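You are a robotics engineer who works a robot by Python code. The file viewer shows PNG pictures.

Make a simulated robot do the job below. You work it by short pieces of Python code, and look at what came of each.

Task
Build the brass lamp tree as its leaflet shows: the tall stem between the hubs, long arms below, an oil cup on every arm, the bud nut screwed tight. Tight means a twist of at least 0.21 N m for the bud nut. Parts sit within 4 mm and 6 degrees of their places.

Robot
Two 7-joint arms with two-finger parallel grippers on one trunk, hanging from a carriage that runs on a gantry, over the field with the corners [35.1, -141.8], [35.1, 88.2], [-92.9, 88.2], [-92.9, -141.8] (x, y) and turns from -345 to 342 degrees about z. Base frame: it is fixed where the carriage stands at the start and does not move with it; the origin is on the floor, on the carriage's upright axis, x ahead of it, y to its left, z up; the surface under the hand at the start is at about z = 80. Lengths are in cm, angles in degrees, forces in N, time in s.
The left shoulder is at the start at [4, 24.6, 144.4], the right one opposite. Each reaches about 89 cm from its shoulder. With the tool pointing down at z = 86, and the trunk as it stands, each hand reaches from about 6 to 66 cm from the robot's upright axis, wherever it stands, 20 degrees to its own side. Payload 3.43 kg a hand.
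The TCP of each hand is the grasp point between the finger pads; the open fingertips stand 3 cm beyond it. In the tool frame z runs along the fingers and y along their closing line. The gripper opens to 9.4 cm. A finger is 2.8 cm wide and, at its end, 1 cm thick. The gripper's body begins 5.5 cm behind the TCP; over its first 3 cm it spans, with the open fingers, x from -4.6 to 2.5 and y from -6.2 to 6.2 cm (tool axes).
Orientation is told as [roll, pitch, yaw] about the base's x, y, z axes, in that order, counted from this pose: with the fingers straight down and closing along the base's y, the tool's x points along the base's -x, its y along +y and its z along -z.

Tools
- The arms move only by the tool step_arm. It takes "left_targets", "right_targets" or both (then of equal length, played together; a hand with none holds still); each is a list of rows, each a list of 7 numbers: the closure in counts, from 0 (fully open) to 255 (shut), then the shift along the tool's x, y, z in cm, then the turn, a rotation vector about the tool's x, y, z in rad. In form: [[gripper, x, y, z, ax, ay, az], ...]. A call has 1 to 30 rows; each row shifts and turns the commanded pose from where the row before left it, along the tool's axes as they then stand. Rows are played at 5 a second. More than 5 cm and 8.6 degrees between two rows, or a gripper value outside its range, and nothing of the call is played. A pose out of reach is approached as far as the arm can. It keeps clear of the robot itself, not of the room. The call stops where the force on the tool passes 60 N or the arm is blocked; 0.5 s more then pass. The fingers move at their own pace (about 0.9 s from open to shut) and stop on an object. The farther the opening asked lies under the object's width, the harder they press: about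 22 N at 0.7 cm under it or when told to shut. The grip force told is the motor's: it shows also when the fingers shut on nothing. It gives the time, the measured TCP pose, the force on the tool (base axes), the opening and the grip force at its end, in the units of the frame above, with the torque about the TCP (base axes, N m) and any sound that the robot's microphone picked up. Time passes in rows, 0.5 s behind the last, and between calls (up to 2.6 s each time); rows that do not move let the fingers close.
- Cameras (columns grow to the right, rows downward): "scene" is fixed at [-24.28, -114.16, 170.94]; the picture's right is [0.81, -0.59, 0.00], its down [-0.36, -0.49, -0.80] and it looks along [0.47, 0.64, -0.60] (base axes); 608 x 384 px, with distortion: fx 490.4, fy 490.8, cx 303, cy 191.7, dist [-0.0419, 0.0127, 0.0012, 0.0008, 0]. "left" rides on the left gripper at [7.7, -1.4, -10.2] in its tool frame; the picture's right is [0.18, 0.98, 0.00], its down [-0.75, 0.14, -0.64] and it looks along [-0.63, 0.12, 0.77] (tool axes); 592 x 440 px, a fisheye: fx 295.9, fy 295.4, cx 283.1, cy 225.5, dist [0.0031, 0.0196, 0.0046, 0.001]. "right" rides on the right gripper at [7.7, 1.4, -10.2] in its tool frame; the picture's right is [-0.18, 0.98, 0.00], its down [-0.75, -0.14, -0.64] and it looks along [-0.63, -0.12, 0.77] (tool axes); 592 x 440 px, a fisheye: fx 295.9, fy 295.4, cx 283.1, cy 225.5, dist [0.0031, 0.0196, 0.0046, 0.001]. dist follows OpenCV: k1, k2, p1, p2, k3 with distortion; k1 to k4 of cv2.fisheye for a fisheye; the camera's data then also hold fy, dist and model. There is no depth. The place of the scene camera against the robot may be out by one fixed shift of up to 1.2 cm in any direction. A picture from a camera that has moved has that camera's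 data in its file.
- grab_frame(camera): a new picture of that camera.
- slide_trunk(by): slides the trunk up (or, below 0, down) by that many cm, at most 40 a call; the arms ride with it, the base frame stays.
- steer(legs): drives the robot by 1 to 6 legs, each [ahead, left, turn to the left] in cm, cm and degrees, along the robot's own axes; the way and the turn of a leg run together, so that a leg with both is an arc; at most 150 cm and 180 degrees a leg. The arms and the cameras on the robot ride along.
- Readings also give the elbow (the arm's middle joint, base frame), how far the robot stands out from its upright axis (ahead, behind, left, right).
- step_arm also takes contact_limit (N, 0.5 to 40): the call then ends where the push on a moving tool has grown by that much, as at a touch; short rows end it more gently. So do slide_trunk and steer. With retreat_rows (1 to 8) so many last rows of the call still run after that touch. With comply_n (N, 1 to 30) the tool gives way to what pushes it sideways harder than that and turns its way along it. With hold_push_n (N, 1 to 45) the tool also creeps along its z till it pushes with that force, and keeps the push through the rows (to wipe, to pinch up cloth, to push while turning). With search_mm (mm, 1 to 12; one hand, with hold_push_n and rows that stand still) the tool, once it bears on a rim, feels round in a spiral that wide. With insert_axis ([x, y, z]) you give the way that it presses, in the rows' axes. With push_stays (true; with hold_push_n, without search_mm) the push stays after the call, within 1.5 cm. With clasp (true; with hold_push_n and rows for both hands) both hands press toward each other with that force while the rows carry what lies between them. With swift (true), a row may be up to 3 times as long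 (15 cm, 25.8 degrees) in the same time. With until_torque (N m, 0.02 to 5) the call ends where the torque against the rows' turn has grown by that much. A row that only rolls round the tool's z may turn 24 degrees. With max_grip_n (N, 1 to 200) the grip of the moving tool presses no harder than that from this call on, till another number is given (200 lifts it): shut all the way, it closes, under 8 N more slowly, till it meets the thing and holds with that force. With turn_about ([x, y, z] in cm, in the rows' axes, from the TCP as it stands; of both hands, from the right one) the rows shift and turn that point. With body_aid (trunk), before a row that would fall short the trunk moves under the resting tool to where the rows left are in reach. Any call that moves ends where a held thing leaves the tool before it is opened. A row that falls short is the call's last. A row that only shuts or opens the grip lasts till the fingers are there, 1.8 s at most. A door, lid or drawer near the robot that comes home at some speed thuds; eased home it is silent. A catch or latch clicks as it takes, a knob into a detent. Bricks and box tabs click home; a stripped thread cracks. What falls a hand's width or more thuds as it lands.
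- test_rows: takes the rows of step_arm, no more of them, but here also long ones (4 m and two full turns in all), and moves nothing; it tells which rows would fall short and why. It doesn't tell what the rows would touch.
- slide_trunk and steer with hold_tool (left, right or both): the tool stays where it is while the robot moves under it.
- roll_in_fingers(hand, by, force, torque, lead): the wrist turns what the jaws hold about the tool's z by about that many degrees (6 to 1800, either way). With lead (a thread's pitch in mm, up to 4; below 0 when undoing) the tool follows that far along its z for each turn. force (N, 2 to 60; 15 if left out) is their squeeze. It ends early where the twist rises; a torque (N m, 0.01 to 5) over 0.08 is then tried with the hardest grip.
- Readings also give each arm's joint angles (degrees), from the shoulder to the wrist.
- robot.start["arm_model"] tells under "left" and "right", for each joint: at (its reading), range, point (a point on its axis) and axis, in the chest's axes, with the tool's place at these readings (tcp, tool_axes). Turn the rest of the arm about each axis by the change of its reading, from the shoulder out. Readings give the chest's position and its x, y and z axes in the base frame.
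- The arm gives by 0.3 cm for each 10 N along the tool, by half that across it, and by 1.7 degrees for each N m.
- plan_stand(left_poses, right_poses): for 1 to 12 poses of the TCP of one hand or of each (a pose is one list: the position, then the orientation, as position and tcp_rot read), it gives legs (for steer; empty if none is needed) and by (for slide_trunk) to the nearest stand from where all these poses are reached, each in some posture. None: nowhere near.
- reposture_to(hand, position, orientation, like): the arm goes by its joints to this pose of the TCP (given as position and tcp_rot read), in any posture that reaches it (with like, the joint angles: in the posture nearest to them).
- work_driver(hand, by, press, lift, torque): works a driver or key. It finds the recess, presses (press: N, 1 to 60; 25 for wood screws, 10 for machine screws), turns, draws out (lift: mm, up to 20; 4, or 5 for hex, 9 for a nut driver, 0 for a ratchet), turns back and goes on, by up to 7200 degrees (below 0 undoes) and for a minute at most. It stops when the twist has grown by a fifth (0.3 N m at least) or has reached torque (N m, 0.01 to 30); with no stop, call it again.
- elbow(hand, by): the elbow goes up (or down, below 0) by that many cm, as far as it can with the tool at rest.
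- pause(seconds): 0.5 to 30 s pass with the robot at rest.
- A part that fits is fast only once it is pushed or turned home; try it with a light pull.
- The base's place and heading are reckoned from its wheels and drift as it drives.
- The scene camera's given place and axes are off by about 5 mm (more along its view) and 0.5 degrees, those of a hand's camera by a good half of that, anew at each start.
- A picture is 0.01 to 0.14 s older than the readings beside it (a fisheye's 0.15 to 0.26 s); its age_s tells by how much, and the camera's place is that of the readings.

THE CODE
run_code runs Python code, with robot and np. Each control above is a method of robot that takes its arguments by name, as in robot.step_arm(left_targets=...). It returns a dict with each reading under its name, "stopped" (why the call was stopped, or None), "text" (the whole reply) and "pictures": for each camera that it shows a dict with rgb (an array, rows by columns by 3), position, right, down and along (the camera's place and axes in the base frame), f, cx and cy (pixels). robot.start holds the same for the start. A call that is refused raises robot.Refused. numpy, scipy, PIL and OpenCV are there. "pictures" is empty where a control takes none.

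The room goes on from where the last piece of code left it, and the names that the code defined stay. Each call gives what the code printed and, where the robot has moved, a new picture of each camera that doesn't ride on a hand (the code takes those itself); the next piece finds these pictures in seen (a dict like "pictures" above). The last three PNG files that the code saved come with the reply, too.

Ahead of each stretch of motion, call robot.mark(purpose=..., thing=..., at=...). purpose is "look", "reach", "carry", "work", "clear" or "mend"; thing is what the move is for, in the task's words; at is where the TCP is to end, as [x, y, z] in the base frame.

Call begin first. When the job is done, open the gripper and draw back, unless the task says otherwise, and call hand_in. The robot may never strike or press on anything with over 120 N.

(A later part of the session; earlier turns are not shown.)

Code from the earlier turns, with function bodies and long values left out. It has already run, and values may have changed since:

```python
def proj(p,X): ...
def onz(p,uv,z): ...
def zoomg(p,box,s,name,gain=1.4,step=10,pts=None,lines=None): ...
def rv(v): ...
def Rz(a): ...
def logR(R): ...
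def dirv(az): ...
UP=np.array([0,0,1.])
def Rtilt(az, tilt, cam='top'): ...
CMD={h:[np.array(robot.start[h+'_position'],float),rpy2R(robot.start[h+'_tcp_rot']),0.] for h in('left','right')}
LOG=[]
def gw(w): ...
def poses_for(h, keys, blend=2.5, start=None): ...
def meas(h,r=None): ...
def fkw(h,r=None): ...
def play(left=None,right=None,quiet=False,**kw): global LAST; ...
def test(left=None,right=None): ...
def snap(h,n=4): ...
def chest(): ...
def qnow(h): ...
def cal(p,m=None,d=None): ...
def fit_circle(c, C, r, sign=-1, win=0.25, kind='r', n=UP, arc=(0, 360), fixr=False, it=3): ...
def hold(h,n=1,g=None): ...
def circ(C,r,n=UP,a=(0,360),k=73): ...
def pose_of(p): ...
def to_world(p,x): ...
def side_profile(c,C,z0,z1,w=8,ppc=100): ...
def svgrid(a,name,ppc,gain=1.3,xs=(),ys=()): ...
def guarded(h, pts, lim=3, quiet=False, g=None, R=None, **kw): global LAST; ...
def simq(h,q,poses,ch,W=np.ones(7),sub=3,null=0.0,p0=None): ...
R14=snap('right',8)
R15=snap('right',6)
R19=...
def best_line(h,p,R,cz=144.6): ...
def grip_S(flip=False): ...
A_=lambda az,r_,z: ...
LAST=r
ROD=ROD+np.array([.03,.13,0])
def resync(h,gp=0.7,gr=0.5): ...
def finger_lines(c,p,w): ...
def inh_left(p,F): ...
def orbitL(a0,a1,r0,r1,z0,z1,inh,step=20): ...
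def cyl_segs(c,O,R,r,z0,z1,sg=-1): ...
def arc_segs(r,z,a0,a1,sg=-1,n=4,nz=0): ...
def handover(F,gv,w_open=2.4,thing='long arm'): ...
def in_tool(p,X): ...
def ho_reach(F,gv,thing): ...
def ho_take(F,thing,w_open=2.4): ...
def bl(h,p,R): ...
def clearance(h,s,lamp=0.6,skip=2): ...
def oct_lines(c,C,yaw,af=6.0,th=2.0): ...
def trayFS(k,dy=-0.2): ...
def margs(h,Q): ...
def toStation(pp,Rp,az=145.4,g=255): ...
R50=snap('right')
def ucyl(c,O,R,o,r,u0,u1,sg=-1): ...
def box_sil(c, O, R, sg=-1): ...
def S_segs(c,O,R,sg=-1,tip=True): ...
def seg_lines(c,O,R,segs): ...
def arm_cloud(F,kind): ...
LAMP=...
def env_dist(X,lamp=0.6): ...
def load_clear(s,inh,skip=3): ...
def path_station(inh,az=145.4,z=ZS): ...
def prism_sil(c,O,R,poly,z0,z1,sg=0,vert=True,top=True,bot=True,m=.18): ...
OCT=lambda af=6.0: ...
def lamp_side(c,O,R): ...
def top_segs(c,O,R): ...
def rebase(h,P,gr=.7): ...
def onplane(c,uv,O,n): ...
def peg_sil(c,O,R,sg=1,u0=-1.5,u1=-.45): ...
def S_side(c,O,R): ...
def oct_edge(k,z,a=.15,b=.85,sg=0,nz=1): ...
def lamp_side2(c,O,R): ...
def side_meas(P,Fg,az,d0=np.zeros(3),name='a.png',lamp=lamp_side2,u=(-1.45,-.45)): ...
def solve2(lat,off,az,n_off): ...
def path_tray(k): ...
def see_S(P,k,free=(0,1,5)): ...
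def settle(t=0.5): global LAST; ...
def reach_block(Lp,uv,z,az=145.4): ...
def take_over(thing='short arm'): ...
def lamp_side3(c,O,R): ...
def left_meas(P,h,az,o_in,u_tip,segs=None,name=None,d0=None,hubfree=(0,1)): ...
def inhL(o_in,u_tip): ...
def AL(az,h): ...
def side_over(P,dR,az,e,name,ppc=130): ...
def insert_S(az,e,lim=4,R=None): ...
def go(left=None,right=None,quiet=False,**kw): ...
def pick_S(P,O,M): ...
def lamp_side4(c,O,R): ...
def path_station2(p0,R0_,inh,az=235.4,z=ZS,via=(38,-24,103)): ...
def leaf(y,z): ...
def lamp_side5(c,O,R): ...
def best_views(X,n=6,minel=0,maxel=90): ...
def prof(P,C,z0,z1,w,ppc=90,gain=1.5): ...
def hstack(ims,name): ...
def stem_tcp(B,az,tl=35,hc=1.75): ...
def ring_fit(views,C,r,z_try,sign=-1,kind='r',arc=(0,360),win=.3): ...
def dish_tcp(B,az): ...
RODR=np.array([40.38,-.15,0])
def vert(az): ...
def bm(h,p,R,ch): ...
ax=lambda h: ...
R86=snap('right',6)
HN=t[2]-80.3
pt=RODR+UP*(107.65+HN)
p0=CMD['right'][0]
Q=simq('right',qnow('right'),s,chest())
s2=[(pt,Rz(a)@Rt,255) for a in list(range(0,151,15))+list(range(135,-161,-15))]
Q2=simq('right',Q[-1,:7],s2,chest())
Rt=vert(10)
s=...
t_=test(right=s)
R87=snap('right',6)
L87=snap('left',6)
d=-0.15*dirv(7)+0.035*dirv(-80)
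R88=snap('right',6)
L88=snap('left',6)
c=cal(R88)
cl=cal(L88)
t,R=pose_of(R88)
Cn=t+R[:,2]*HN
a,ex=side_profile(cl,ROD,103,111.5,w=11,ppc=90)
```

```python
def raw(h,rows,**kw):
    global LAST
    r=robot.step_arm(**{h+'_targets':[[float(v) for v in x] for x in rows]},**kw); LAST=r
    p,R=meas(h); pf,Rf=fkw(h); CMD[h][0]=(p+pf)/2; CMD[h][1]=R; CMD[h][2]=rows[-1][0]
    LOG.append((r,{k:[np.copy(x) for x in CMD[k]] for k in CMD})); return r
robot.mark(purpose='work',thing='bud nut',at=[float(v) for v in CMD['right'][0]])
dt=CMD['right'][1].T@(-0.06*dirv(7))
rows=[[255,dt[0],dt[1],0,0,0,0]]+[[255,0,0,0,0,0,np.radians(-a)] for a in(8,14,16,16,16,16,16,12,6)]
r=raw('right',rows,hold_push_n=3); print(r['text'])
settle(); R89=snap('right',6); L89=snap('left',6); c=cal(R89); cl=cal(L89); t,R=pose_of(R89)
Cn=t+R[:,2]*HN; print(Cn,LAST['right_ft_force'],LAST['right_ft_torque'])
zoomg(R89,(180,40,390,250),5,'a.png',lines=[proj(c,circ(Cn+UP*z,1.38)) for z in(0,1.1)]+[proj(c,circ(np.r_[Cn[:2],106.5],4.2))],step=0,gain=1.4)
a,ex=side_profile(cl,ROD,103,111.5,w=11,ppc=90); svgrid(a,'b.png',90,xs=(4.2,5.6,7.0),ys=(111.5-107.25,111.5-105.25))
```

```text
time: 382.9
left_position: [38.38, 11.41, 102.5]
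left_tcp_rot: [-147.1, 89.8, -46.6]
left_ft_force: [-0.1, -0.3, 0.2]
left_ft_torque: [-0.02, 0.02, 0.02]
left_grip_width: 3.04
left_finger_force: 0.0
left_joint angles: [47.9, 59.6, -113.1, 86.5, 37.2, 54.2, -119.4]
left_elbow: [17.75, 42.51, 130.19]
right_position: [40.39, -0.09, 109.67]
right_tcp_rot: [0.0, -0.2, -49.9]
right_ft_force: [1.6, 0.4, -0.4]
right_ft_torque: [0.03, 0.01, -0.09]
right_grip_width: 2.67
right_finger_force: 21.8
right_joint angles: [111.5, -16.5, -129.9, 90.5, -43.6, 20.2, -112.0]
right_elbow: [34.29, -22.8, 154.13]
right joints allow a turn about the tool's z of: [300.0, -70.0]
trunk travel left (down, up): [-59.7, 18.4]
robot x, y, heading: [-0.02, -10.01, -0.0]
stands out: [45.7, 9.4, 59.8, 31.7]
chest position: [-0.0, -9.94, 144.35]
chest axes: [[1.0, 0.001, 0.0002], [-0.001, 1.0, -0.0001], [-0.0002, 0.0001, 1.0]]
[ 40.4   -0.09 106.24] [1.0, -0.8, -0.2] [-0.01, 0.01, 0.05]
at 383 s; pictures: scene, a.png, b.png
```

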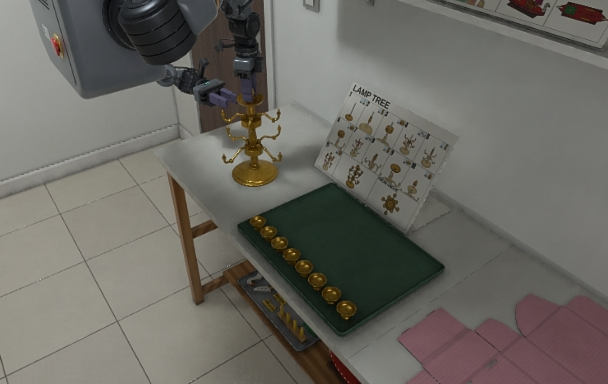

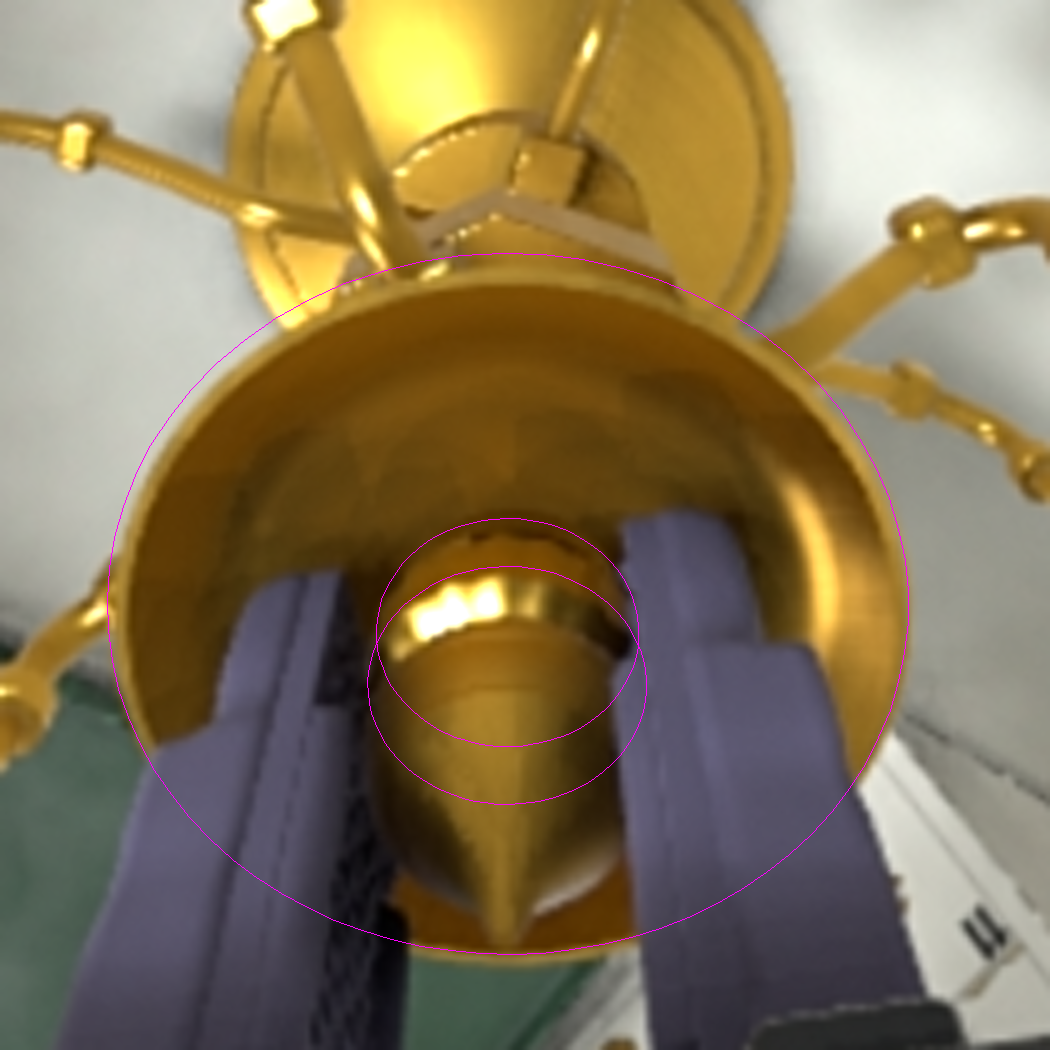

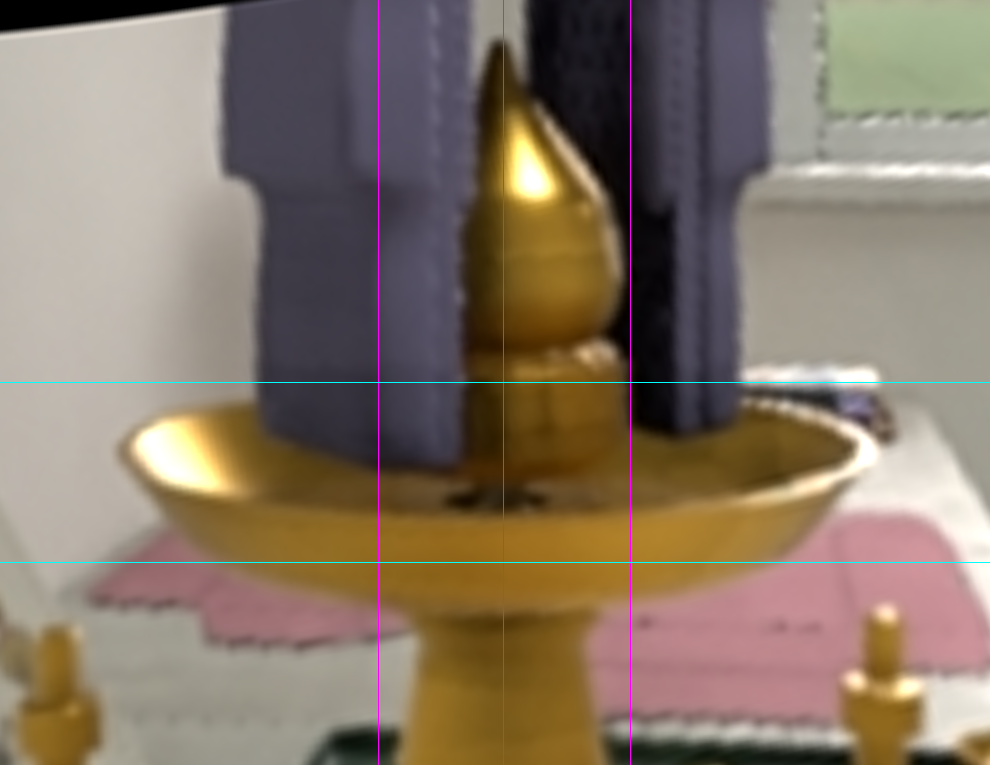

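```python
z0=meas('right')[0][2]
robot.mark(purpose='work',thing='bud nut',at=[float(v) for v in CMD['right'][0]-UP*.1])
rows=[[255,0,0,0,0,0,np.radians(a)] for a in [8,14]+[18]*13+[12,6]]
r=raw('right',rows,hold_push_n=3,until_torque=0.15); print(r['stopped']); print('\n'.join(l for l in r['text'].split('\n') if not l.startswith('left')))
settle(); L90=snap('left',6); cl=cal(L90); print(meas('right')[0][2]-z0,LAST['right_ft_force'],LAST['right_ft_torque'])
a,ex=side_profile(cl,ROD,103,111.5,w=11,ppc=90); svgrid(a,'b.png',90,xs=(4.2,5.6,7.0),ys=(111.5-111.05,111.5-105.98))
```

```text
None
time: 387.2
right_position: [40.29, -0.23, 109.67]
right_tcp_rot: [0.0, 0.0, 35.5]
right_ft_force: [-1.1, 0.4, 2.8]
right_ft_torque: [0.01, 0.01, 0.05]
right_grip_width: 2.66
right_finger_force: 21.6
right_joint angles: [81.6, -5.4, -94.6, 81.2, -84.9, -7.6, 141.1]
right_elbow: [37.12, -28.34, 139.24]
right joints allow a turn about the tool's z of: [30.0, -340.0]
trunk travel left (down, up): [-59.7, 18.4]
robot x, y, heading: [-0.02, -10.01, -0.0]
stands out: [46.4, 9.4, 59.8, 30.9]
chest position: [-0.02, -9.94, 144.36]
chest axes: [[1.0, 0.001, 0.0], [-0.001, 1.0, 0.0], [0.0, 0.0, 1.0]]
0.0 [-0.2, -0.7, 2.9] [0.0, -0.01, -0.06]
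at 388 s; pictures: scene, b.png
```

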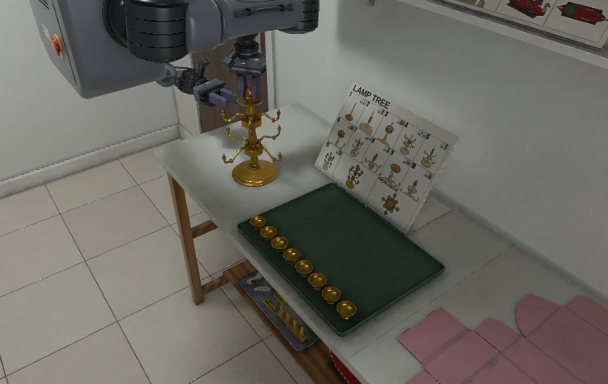

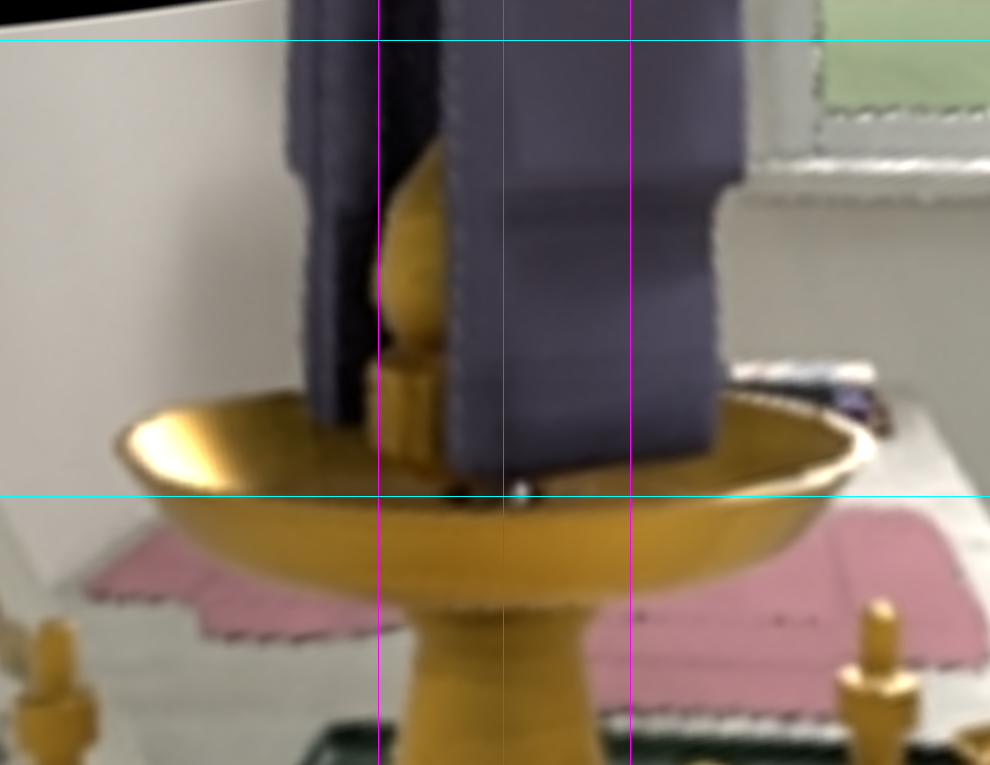

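```python
robot.mark(purpose='work',thing='bud nut',at=[float(v) for v in CMD['right'][0]-UP*.5])
r=robot.roll_in_fingers(hand='right',by=1800,force=15,torque=0.32,lead=1.0); LAST=r
print(r['stopped']); print('\n'.join(l for l in r['text'].split('\n') if not l.startswith('left')))
settle(); L91=snap('left',6); cl=cal(L91)
p,R=meas('right'); CMD['right']=[(p+fkw('right')[0])/2,R,gw(LAST['right_grip_width'])]
a,ex=side_profile(cl,ROD,103,111.5,w=11,ppc=90); svgrid(a,'b.png',90,xs=(4.2,5.6,7.0),ys=(111.5-111.05,111.5-105.98))
```

```text
None
time: 454.6
right_position: [40.51, -0.08, 109.39]
right_tcp_rot: [-0.2, -0.3, 25.0]
right_ft_force: [0.2, 0.3, 1.1]
right_mean force: [0.12, 0.24, -0.46]
right_ft_torque: [0.0, -0.02, 0.03]
right_grip_width: 4.14
right_finger_force: 0.0
right_joint angles: [81.8, -5.6, -95.8, 81.1, -83.8, -7.7, 151.9]
right_elbow: [36.93, -28.12, 139.6]
trunk travel left (down, up): [-59.8, 18.3]
robot x, y, heading: [-0.02, -10.01, -0.0]
stands out: [46.3, 9.4, 59.7, 30.9]
chest position: [0.04, -9.96, 144.48]
chest axes: [[1.0, 0.001, 0.0], [-0.001, 1.0, 0.0], [0.0, 0.0, 1.0]]
fingers rolled: 1090.0
strokes: 7
at 455 s; pictures: scene, b.png
```

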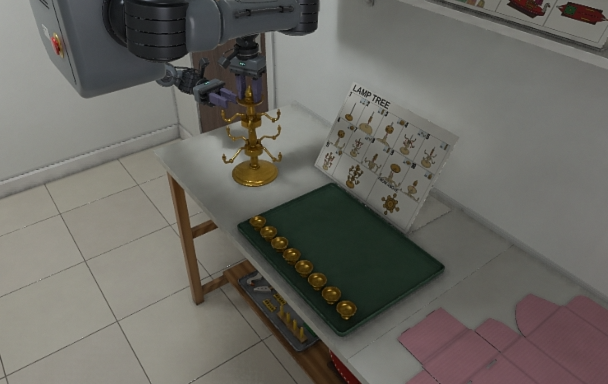

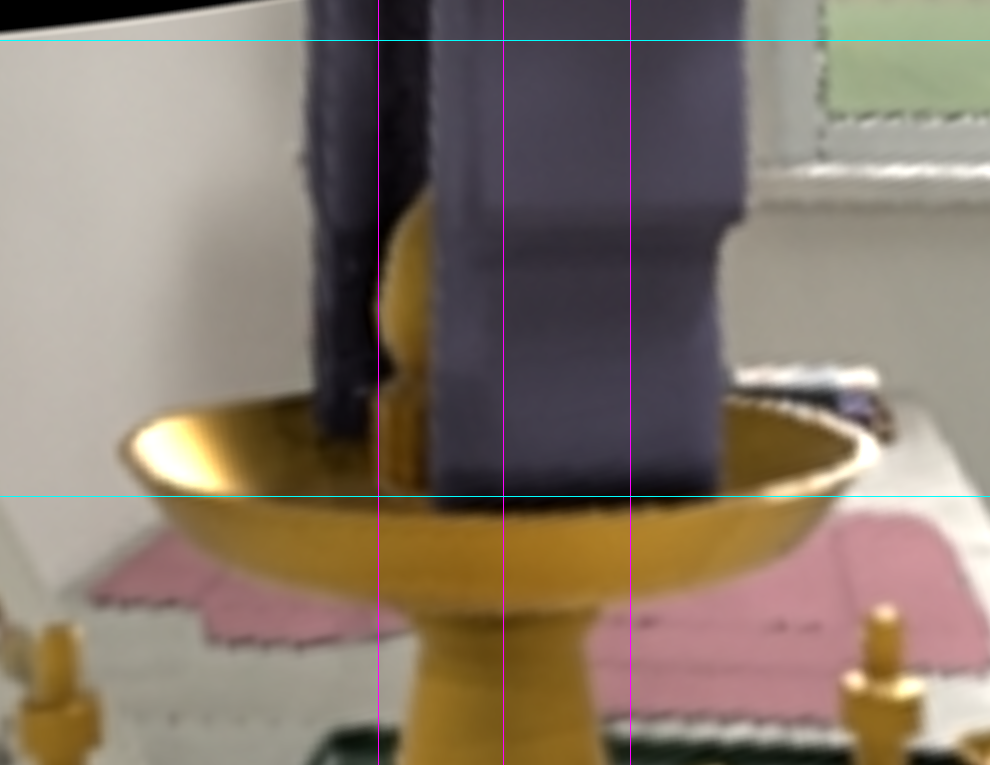

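```python
print([k for k in r if not k.startswith(('left','right'))])
robot.mark(purpose='work',thing='bud nut',at=[float(v) for v in CMD['right'][0]-UP*.15])
r=robot.roll_in_fingers(hand='right',by=1000,force=15,torque=0.32,lead=1.0); LAST=r
print(r['stopped']); print('\n'.join(l for l in r['text'].split('\n') if not l.startswith('left')))
settle(); L92=snap('left',6); cl=cal(L92)
p,R=meas('right'); CMD['right']=[(p+fkw('right')[0])/2,R,gw(LAST['right_grip_width'])]
a,ex=side_profile(cl,ROD,103,111.5,w=11,ppc=90); svgrid(a,'b.png',90,xs=(4.2,5.6,7.0),ys=(111.5-111.05,111.5-105.98))
```

```text
['stopped', 'text', 'time', 'trunk travel left (down, up)', 'robot x, y, heading', 'stands out', 'chest position', 'chest axes', 'fingers rolled', 'strokes', 'pictures']
the twist at the wrist rose to the torque asked for
time: 501.7
right_position: [40.39, -0.18, 109.49]
right_tcp_rot: [0.0, -0.1, 33.7]
right_ft_force: [0.8, 0.7, -0.5]
right_mean force: [0.09, 0.01, -0.15]
right_ft_torque: [0.0, 0.04, 0.02]
right_grip_width: 4.16
right_finger_force: 0.0
right_joint angles: [81.4, -5.4, -94.9, 81.2, -84.7, -7.9, 143.0]
right_elbow: [36.82, -27.93, 139.23]
trunk travel left (down, up): [-59.9, 18.2]
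robot x, y, heading: [-0.02, -10.01, -0.0]
stands out: [46.4, 9.4, 59.7, 30.9]
chest position: [0.04, -9.96, 144.48]
chest axes: [[1.0, 0.001, 0.0], [-0.001, 1.0, 0.0], [0.0, 0.0, 1.0]]
fingers rolled: 500.0
strokes: 5
stopped: the twist at the wrist rose to the torque asked for
at 502 s; pictures: scene, b.png
```

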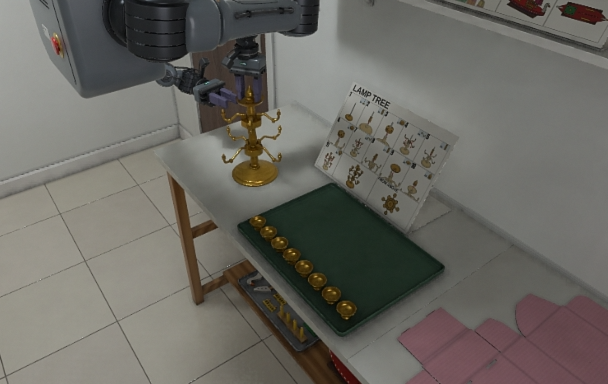

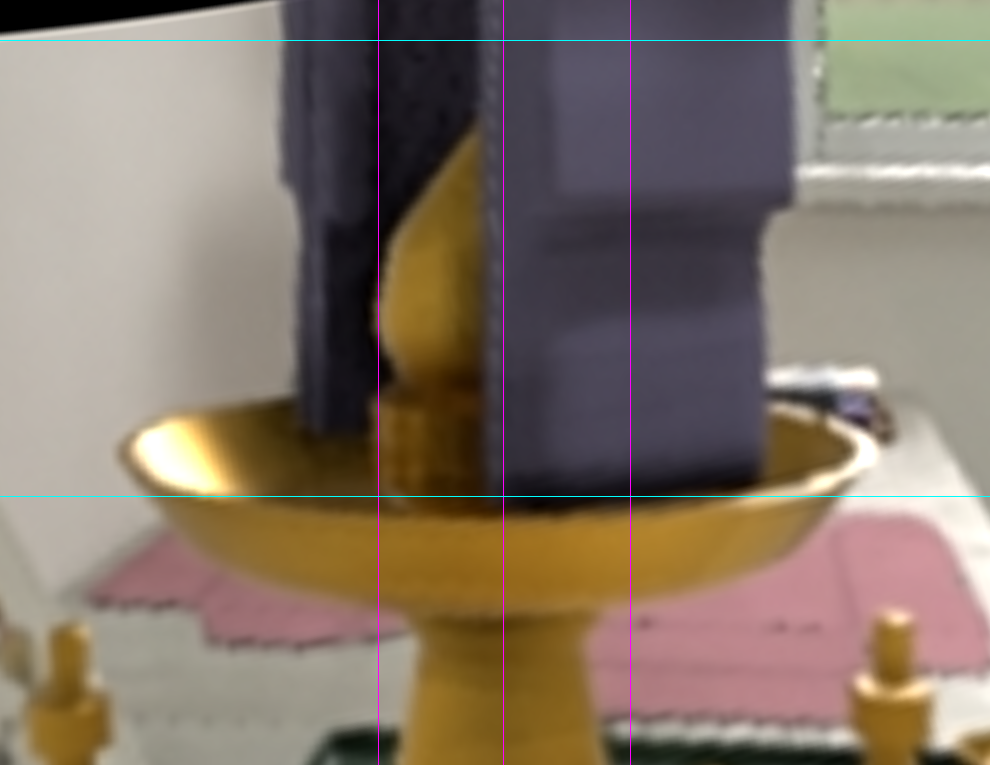

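```python
for z in(82.7,82.85,83.0):
    out=[]
    for P,y in[(R50,-62),(R50,-56.5),(R14,-23.5),(R15,-23.5),(R19,-23.5)]:
        c=cal(P); C0=onz(c,proj(c,np.array([26.4,y,82.85])),z); x=fit_circle(c,C0,2.25,win=.35); out.append((x[0][:2].round(2),round(float(x[1]),2),round(x[2],3)))
    print(z,out)
c=cal(R50)
hstack([prof(R50,np.array([26.4,-62.0]),-1.5,5,3,80,2.0),prof(R19,np.array([26.4,-23.5]),-1.5,5,3,80,2.0)],'a.png')
zoomg(L92,(330,110,400,230),8,'b.png',step=0)
zoomg(R14,(60,0,220,130),6,'c.png',step=0,gain=1.8)
```

```text
82.7 [(array([ 25.86, -62.34]), 2.32, 0.017), (array([ 25.88, -56.83]), 2.32, 0.016), (array([ 26.38, -24.41]), 2.3, 0.005), (array([ 26.29, -24.45]), 2.3, 0.004), (array([ 26.22, -23.64]), 2.3, 0.086)]
82.85 [(array([ 26.02, -62.16]), 2.3, 0.017), (array([ 26.04, -56.71]), 2.3, 0.015), (array([ 26.45, -24.38]), 2.27, 0.005), (array([ 26.39, -24.4 ]), 2.27, 0.004), (array([ 26.36, -23.84]), 2.45, 0.073)]
83.0 [(array([ 26.18, -61.98]), 2.28, 0.016), (array([ 26.2 , -56.58]), 2.27, 0.015), (array([ 26.52, -24.34]), 2.25, 0.005), (array([ 26.49, -24.35]), 2.24, 0.004), (array([ 26.7 , -24.25]), 2.21, 0.006)]
at 502 s; pictures: a.png, b.png, c.png
```

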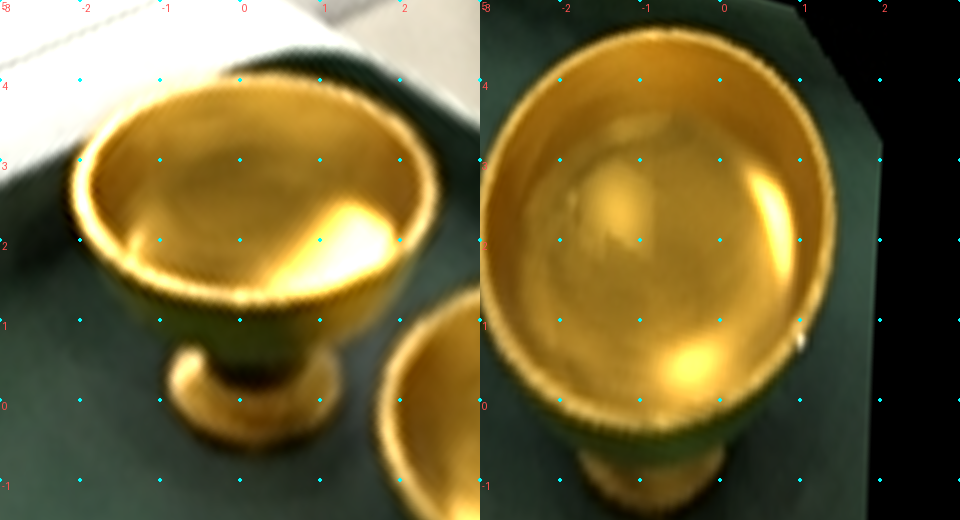

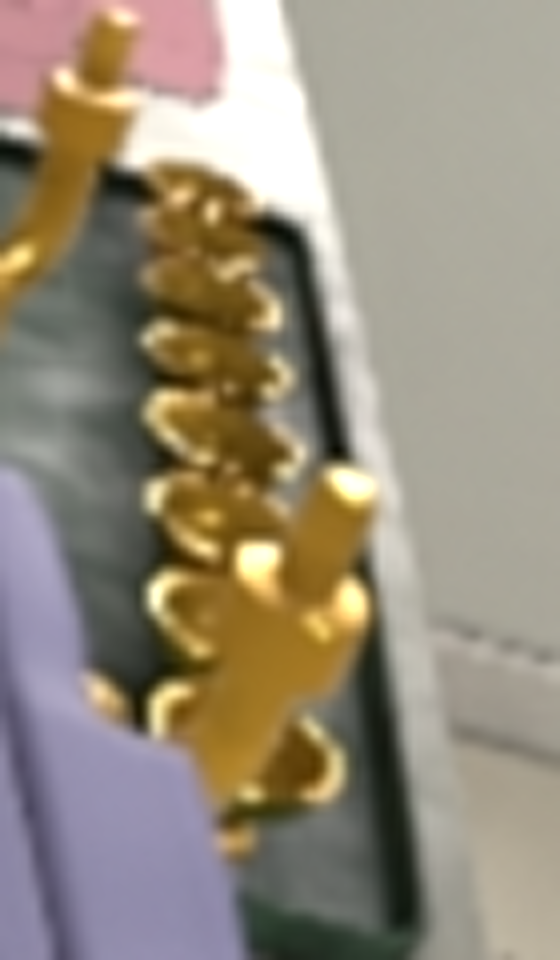

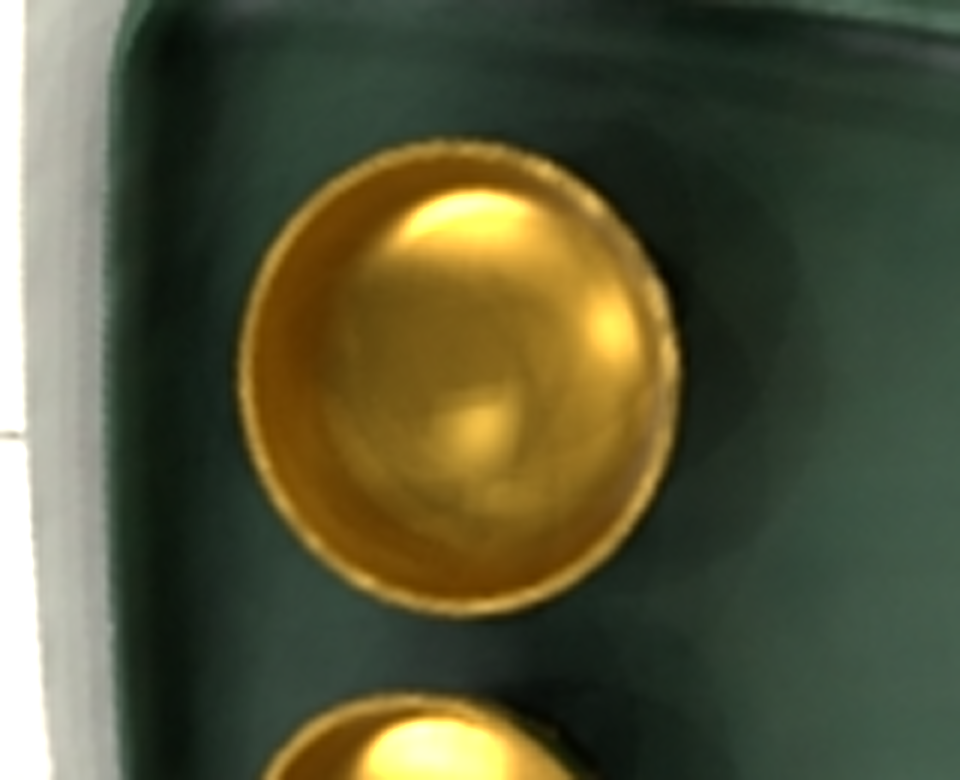

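```python
LAMP.append(np.array([[*(ROD+UP*z),rr] for z,rr in((106.5,1.4),(108,1.4),(109.7,.9))]))
CUP=[np.array([26.25+.02*k,-62.05+5.4*k,80.3]) for k in range(8)]
HC=2.65; GC=HC+2.2   # rim height; TCP above the cup's foot
resync('right'); p0,R0_,g0=CMD['right']; ex_=R0_[:,0]*[1,1,0]
pg=CUP[0]+UP*GC; Rg=vert(270)
s=poses_for('right',[(p0+UP*1.6,None,None,1.2),(p0+UP*2.2+ex_*5.5,None,None,3),(np.array([30,-25,105]),vert(245),gw(5.8)),(pg+UP*6+np.array([0,3,0]),Rg,None),(pg+UP*2.3,Rg,None,2.0)],blend=2.0)
t_=test(right=s); c1=clearance('right',s); print(margs('right',simq('right',qnow('right'),s,chest())))
for p,R,g in s[:7]: print((p+3*R[:,2]-RODR).round(1),round(np.degrees(np.arctan2(R[1,0],R[0,0]))),end=' ')
```

```text
test n=22: every row is in reach
right min clearance 6.2 row 0 point 10 [ 44.2   2.3 115.3] end q [  66.   77. -125.   94.  -31.   -8.   14.    0.]
0.004484864314051151
[  0.   -0.1 106.8] -146 [ -0.3  -0.3 107.5] -146 [ -1.7  -1.2 108.2] -146 [ -3.8  -3.2 108.3] -145 [ -5.4  -6.3 107.7] -142 [ -6.4 -10.1 106.5] -136 [ -7.5 -14.  105.3] -131
at 502 s; pictures: scene
```

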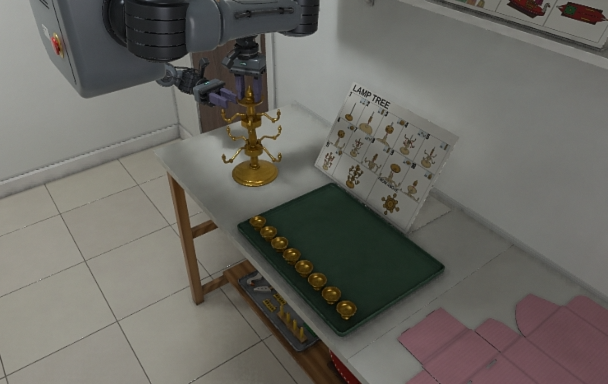

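```python
robot.mark(purpose='reach',thing='oil cup',at=[float(v) for v in pg])
r=go(right=s)
R93=snap('right'); L93=snap('left',6); c=cal(R93); cl=cal(L93)
def see_cup(P,k,name='a.png'):
    c=cal(P); C=fit_circle(c,CUP[k]+UP*HC,2.26,win=.45); C=fit_circle(c,C[0],2.26,win=.2); print(C)
    zoomg(P,(190,60,390,260),4,name,lines=[proj(c,circ(C[0],C[1]))],step=0); return C[0]
Cc=see_cup(R93,0)
a,ex=side_profile(cl,ROD,97,111.5,w=18,ppc=60); svgrid(a,'b.png',60,xs=(),ys=(111.5-105.95,))
```

```text
t 507.5 stopped: None chest [-0.1, -9.98, 144.24] []
right cmd [ 26.25 -62.05  87.45] meas-cmd [ 0.08 -0.09  0.13] [-0.2  0.2 -0. ] fk-cmd [-0.07 -0.11  0.09] [-0.12  0.14  0.1 ]
   F [-0.8, 0.5, 0.4] T [0.0, 0.0, 0.01] w 5.81 fg 0.1 q [  66   77 -126   94  -32   -8   14]
(array([ 26.17, -61.99,  82.95]), np.float64(2.238681805376429), 0.0048678831651449705, 72)
at 508 s; pictures: scene, a.png, b.png
```

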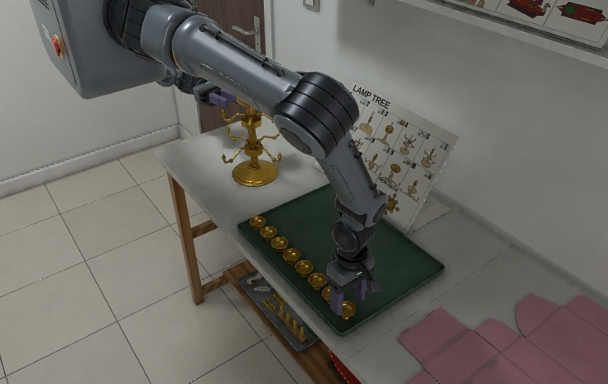

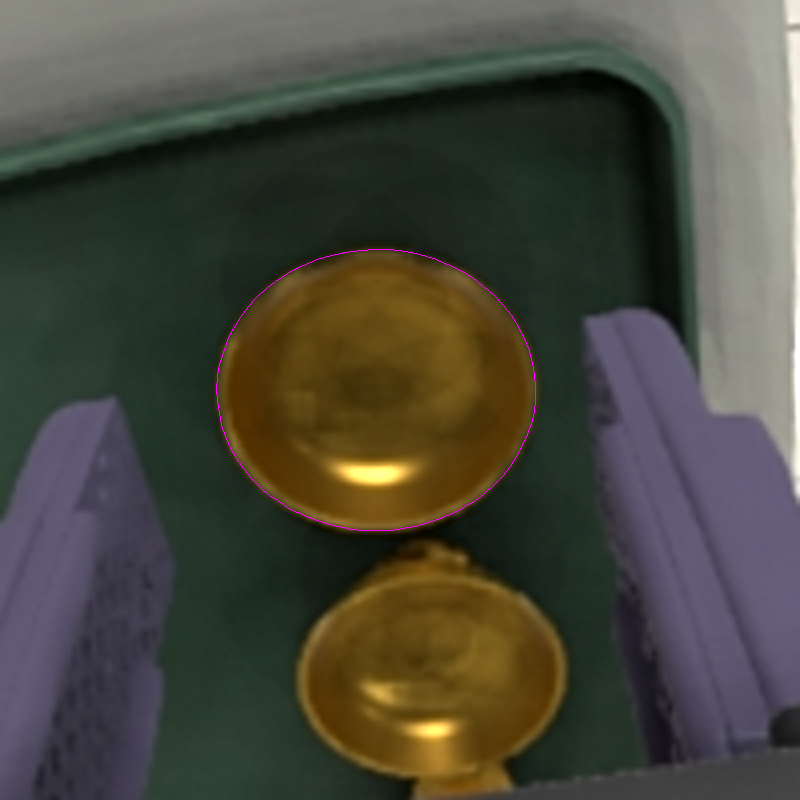

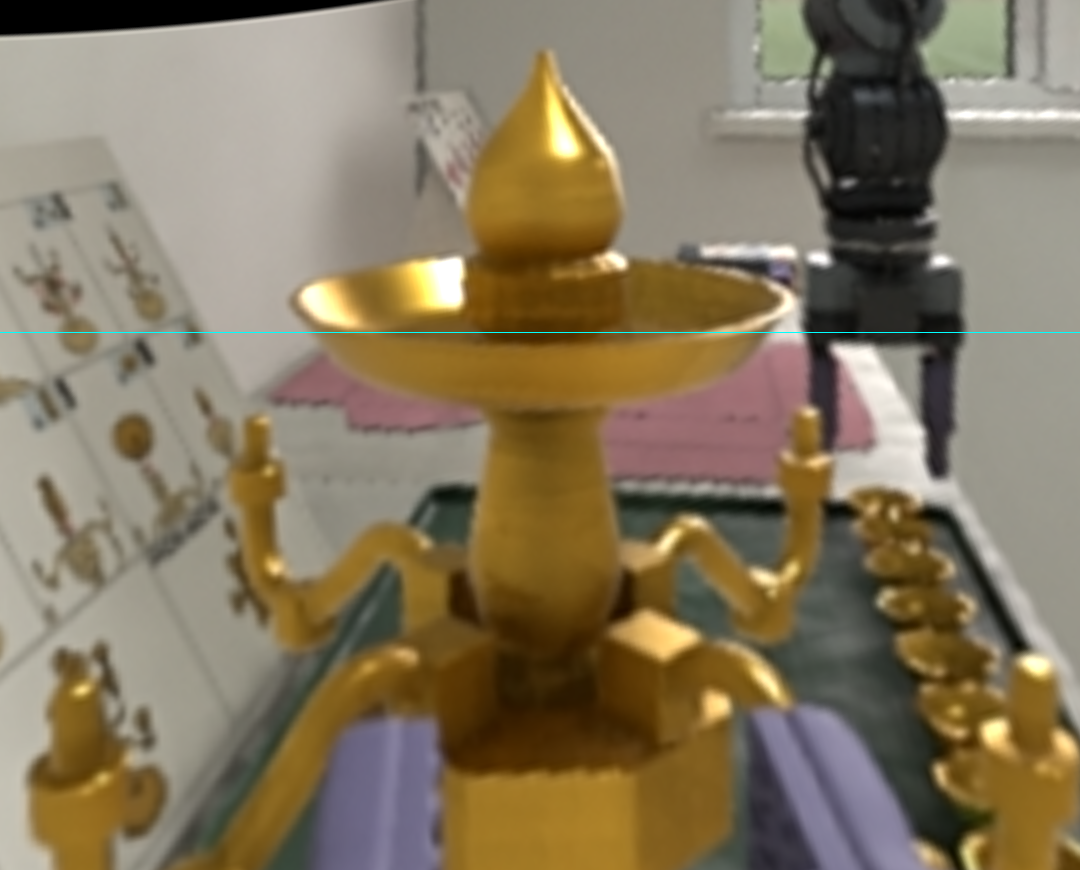

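```python
def pick_cup(P,Cc,Rg=vert(270),name='a.png'):
    rebase('right',P); pg=np.r_[Cc[:2],80.3+GC]
    robot.mark(purpose='reach',thing='oil cup',at=[float(v) for v in pg])
    r=play(right=poses_for('right',[(pg,Rg,None,.9)],blend=1.5),quiet=True)
    r=go(right=hold('right',1,255),quiet=True)
    P2=snap('right'); c=cal(P2); C=fit_circle(c,Cc,2.25,win=.25,arc=(200,340)); Cb=fit_circle(c,Cc,2.25,win=.25)
    t,R=pose_of(P2); print('w',LAST['right_grip_width'],'rim',Cb,'in hand',in_tool(P2,Cb[0]),'tilt',np.degrees(logR(R@Rg.T)))
    zoomg(P2,(190,90,390,290),4,name,lines=[proj(c,circ(Cb[0],Cb[1]))],step=0)
    assert 4.25<LAST['right_grip_width']<4.6
    return P2,in_tool(P2,Cb[0])
R94,rimT=pick_cup(R93,Cc)
ch0=chest().copy()
print(best_line('left',ROD+dirv(122)*20.5+UP*96.3-np.array([0,6,0]),Rtilt(302,90)))
```

```text
w 4.24 rim (array([ 26.21, -61.85,  82.95]), np.float64(2.190451721009585), 0.025303164383282395, 64) in hand [-0.13 -0.02  2.33] tilt [ 0.13 -0.06  0.1 ]
Traceback (most recent call last):
  File "code177", line 11, in <module>
    R94,rimT=pick_cup(R93,Cc)
             ~~~~~~~~^^^^^^^^
  File "code177", line 9, in pick_cup
    assert 4.25<LAST['right_grip_width']<4.6
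           ^^^^^^^^^^^^^^^^^^^^^^^^^^^^^^^^^
AssertionError
at 511 s; pictures: scene, a.png
```

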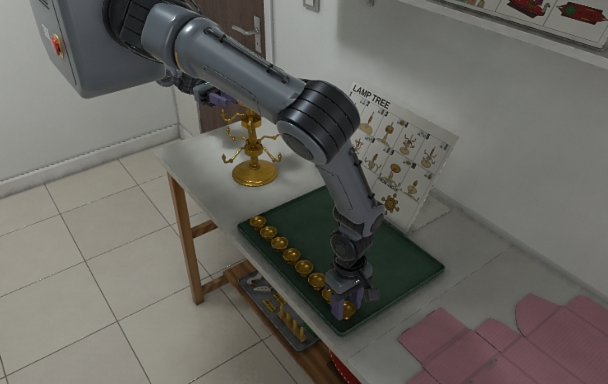

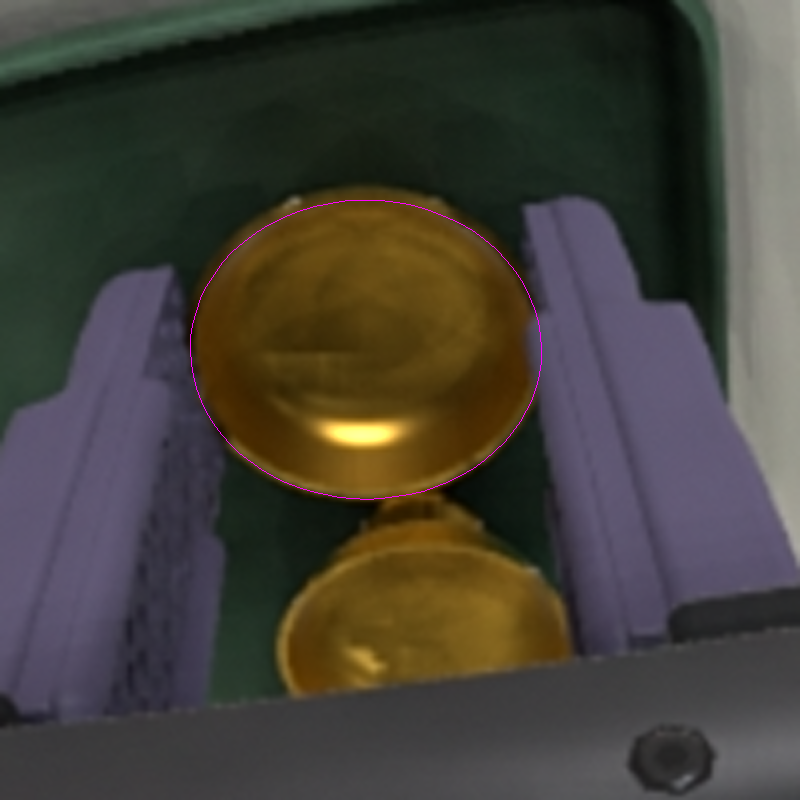

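```python
def rim_in_hand(P2,C0,name='a.png'):
    c=cal(P2); q=dict(c); a=np.asarray(P2['rgb'],float); g=np.clip((a[...,0]-a[...,2])/(a[...,0]+a[...,2]+12)*200,0,70); q['rgb']=np.stack([g,g,g],-1)
    Cb=fit_circle(q,C0,2.25,win=.25,fixr=False); t,R=pose_of(P2); x=in_tool(P2,Cb[0]); print('rim',Cb,'in hand',x)
    zoomg(P2,(190,90,390,290),4,name,lines=[proj(c,circ(Cb[0],Cb[1]))],step=0); return x
R94=snap('right'); rimT=rim_in_hand(R94,Cc)
print(pose_of(R94)[0])
print(best_line('left',ROD+dirv(122)*20.5+UP*96.3-np.array([0,6,0]),Rtilt(302,90)))
```

```text
rim (array([ 26.18, -61.95,  82.95]), np.float64(2.308295600804459), 0.04730126624191566, 61) in hand [-0.03  0.01  2.33]
[ 26.19 -61.98  85.28]
[  23   50 -106   94   49   29 -137] m35 | [-25   3  15  89 -75  15 159] m9
at 511 s; pictures: a.png
```

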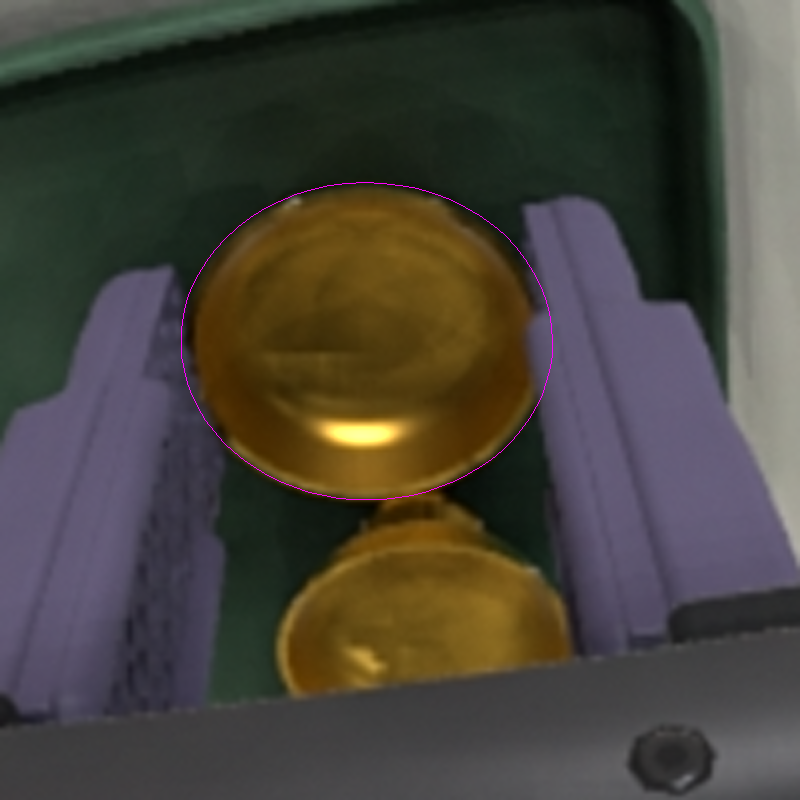

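```python
rimT=np.array([-.06,0,2.33])
rebase('right',R94); p0=CMD['right'][0]
pin=lambda az,up:ROD+dirv(az)*(8.3 if up else 11.85)+UP*((100.05 if up else 90.05)+1.87)  # collar top
robot.mark(purpose='carry',thing='oil cup',at=[float(v) for v in pin(280.4,0)+UP*5])
r=play(right=poses_for('right',[(p0+UP*4,None,None,2.5),(p0+np.array([2.5,5,9]),None,None)]))
before={h:meas(h)[0] for h in CMD}
r=robot.steer(legs=[[0,16,0]]); LAST=r; print(r['stopped'],r['robot x, y, heading'],r['time'])
for h in CMD:
    p,R=meas(h); print(h,p-before[h]); CMD[h][0]=(p+fkw(h)[0])/2; CMD[h][1]=rv(logR(R@CMD[h][1].T)*.7)@CMD[h][1]
print(chest(),LAST['right_grip_width'])
```

```text
t 512.1 stopped: None chest [0.04, -9.94, 144.5] []
right cmd [ 28.69 -56.98  94.28] meas-cmd [-0.09 -0.05 -0.27] [0.01 0.04 0.03] fk-cmd [-0.08 -0.01 -0.22] [-0.01  0.01  0.05]
   F [0.1, 0.3, -0.8] T [-0.02, -0.01, 0.0] w 4.24 fg 22.0 q [  68   82 -114  107  -46  -15   20]
None [-0.14, 5.92, -0.2] 513.8
left [-0.03 15.78  0.14]
right [-0.11 15.91  0.1 ]
[ -0.01   5.9  144.46] 4.24
at 514 s; pictures: scene
```

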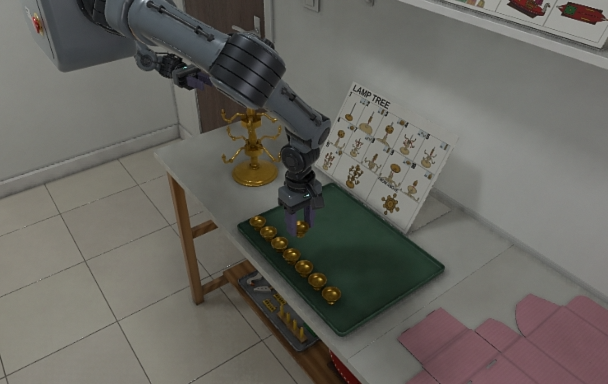

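```python
def cup_tcp(foot,R,rim): return foot+UP*HC-R@rim
Rt=vert(280); pt=cup_tcp(pin(280,0)+UP*(1.1+1.5),Rt,rimT)
sR=poses_for('right',[(pt+dirv(260)*7+UP*2,Rt,None),(pt+UP*1.0,None,None,3),(pt,None,None,1.5)])
pW2=ROD+dirv(122)*20.5+UP*96.3; RW2=Rtilt(302,90)
sL=poses_for('left',[(pW2,RW2,0,2.0,4.0)])
t_=test(left=sL,right=sR); c1=clearance('right',sR); c2=clearance('left',sL,skip=0); print(len(sL),len(sR))
assert 'every row' in t_['text'] and min(c1,c2)>.5
robot.mark(purpose='carry',thing='oil cup',at=[float(v) for v in pt])
r=go(left=sL,right=sR)
R95=snap('right',6); L95=snap('left',8); c=cal(R95); cl=cal(L95)
def pin_lines(c,P):
    return [proj(c,circ(P+UP*z,rr)) for z,rr in((0,.6),(-.72,.6),(1.05,.27))]
zoomg(R95,(210,60,370,240),6,'a.png',lines=pin_lines(c,pin(280,0))+[proj(c,circ(to_world(R95,rimT),2.25))],step=0,gain=1.2)
zoomg(L95,(0,0,592,440),2,'b.png',step=0,gain=1.1,pts=proj(cl,[pin(10.4+90*k,0) for k in range(4)]+[pin(54+90*k,1) for k in range(4)]))
```

```text
test n=12: every row is in reach
right min clearance 3.2 row 11 point 10 [ 41.8  -7.2 105. ] end q [  76.   36. -105.  100.  -69.  -15.   53.    0.]
left min clearance 5.4 row 9 point 0 [35.5 17.5 96.3] end q [  27.   49. -113.   94.   54.   27. -135.    0.]
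10 12
t 517.2 stopped: None chest [-0.0, 5.89, 144.27] []
left cmd [29.65 17.37 96.3 ] meas-cmd [-0.06  0.13 -0.09] [-0.23 -0.19 -0.2 ] fk-cmd [-0.01  0.01 -0.22] [-0.19 -0.08 -0.25]
   F [-0.9, -0.2, -0.4] T [-0.01, 0.0, 0.01] w 9.22 fg 0.1 q [  27   49 -112   93   53   28 -135]
right cmd [ 42.58 -11.74  99.5 ] meas-cmd [0.08 0.04 0.15] [ 0.02 -0.1   0.  ] fk-cmd [ 0.1  -0.05 -0.09] [ 0.04 -0.21 -0.01]
   F [-0.7, 0.3, 0.3] T [0.02, 0.01, -0.01] w 4.24 fg 21.7 q [  76   36 -104  100  -69  -16   53]
at 517 s; pictures: scene, a.png, b.png
```

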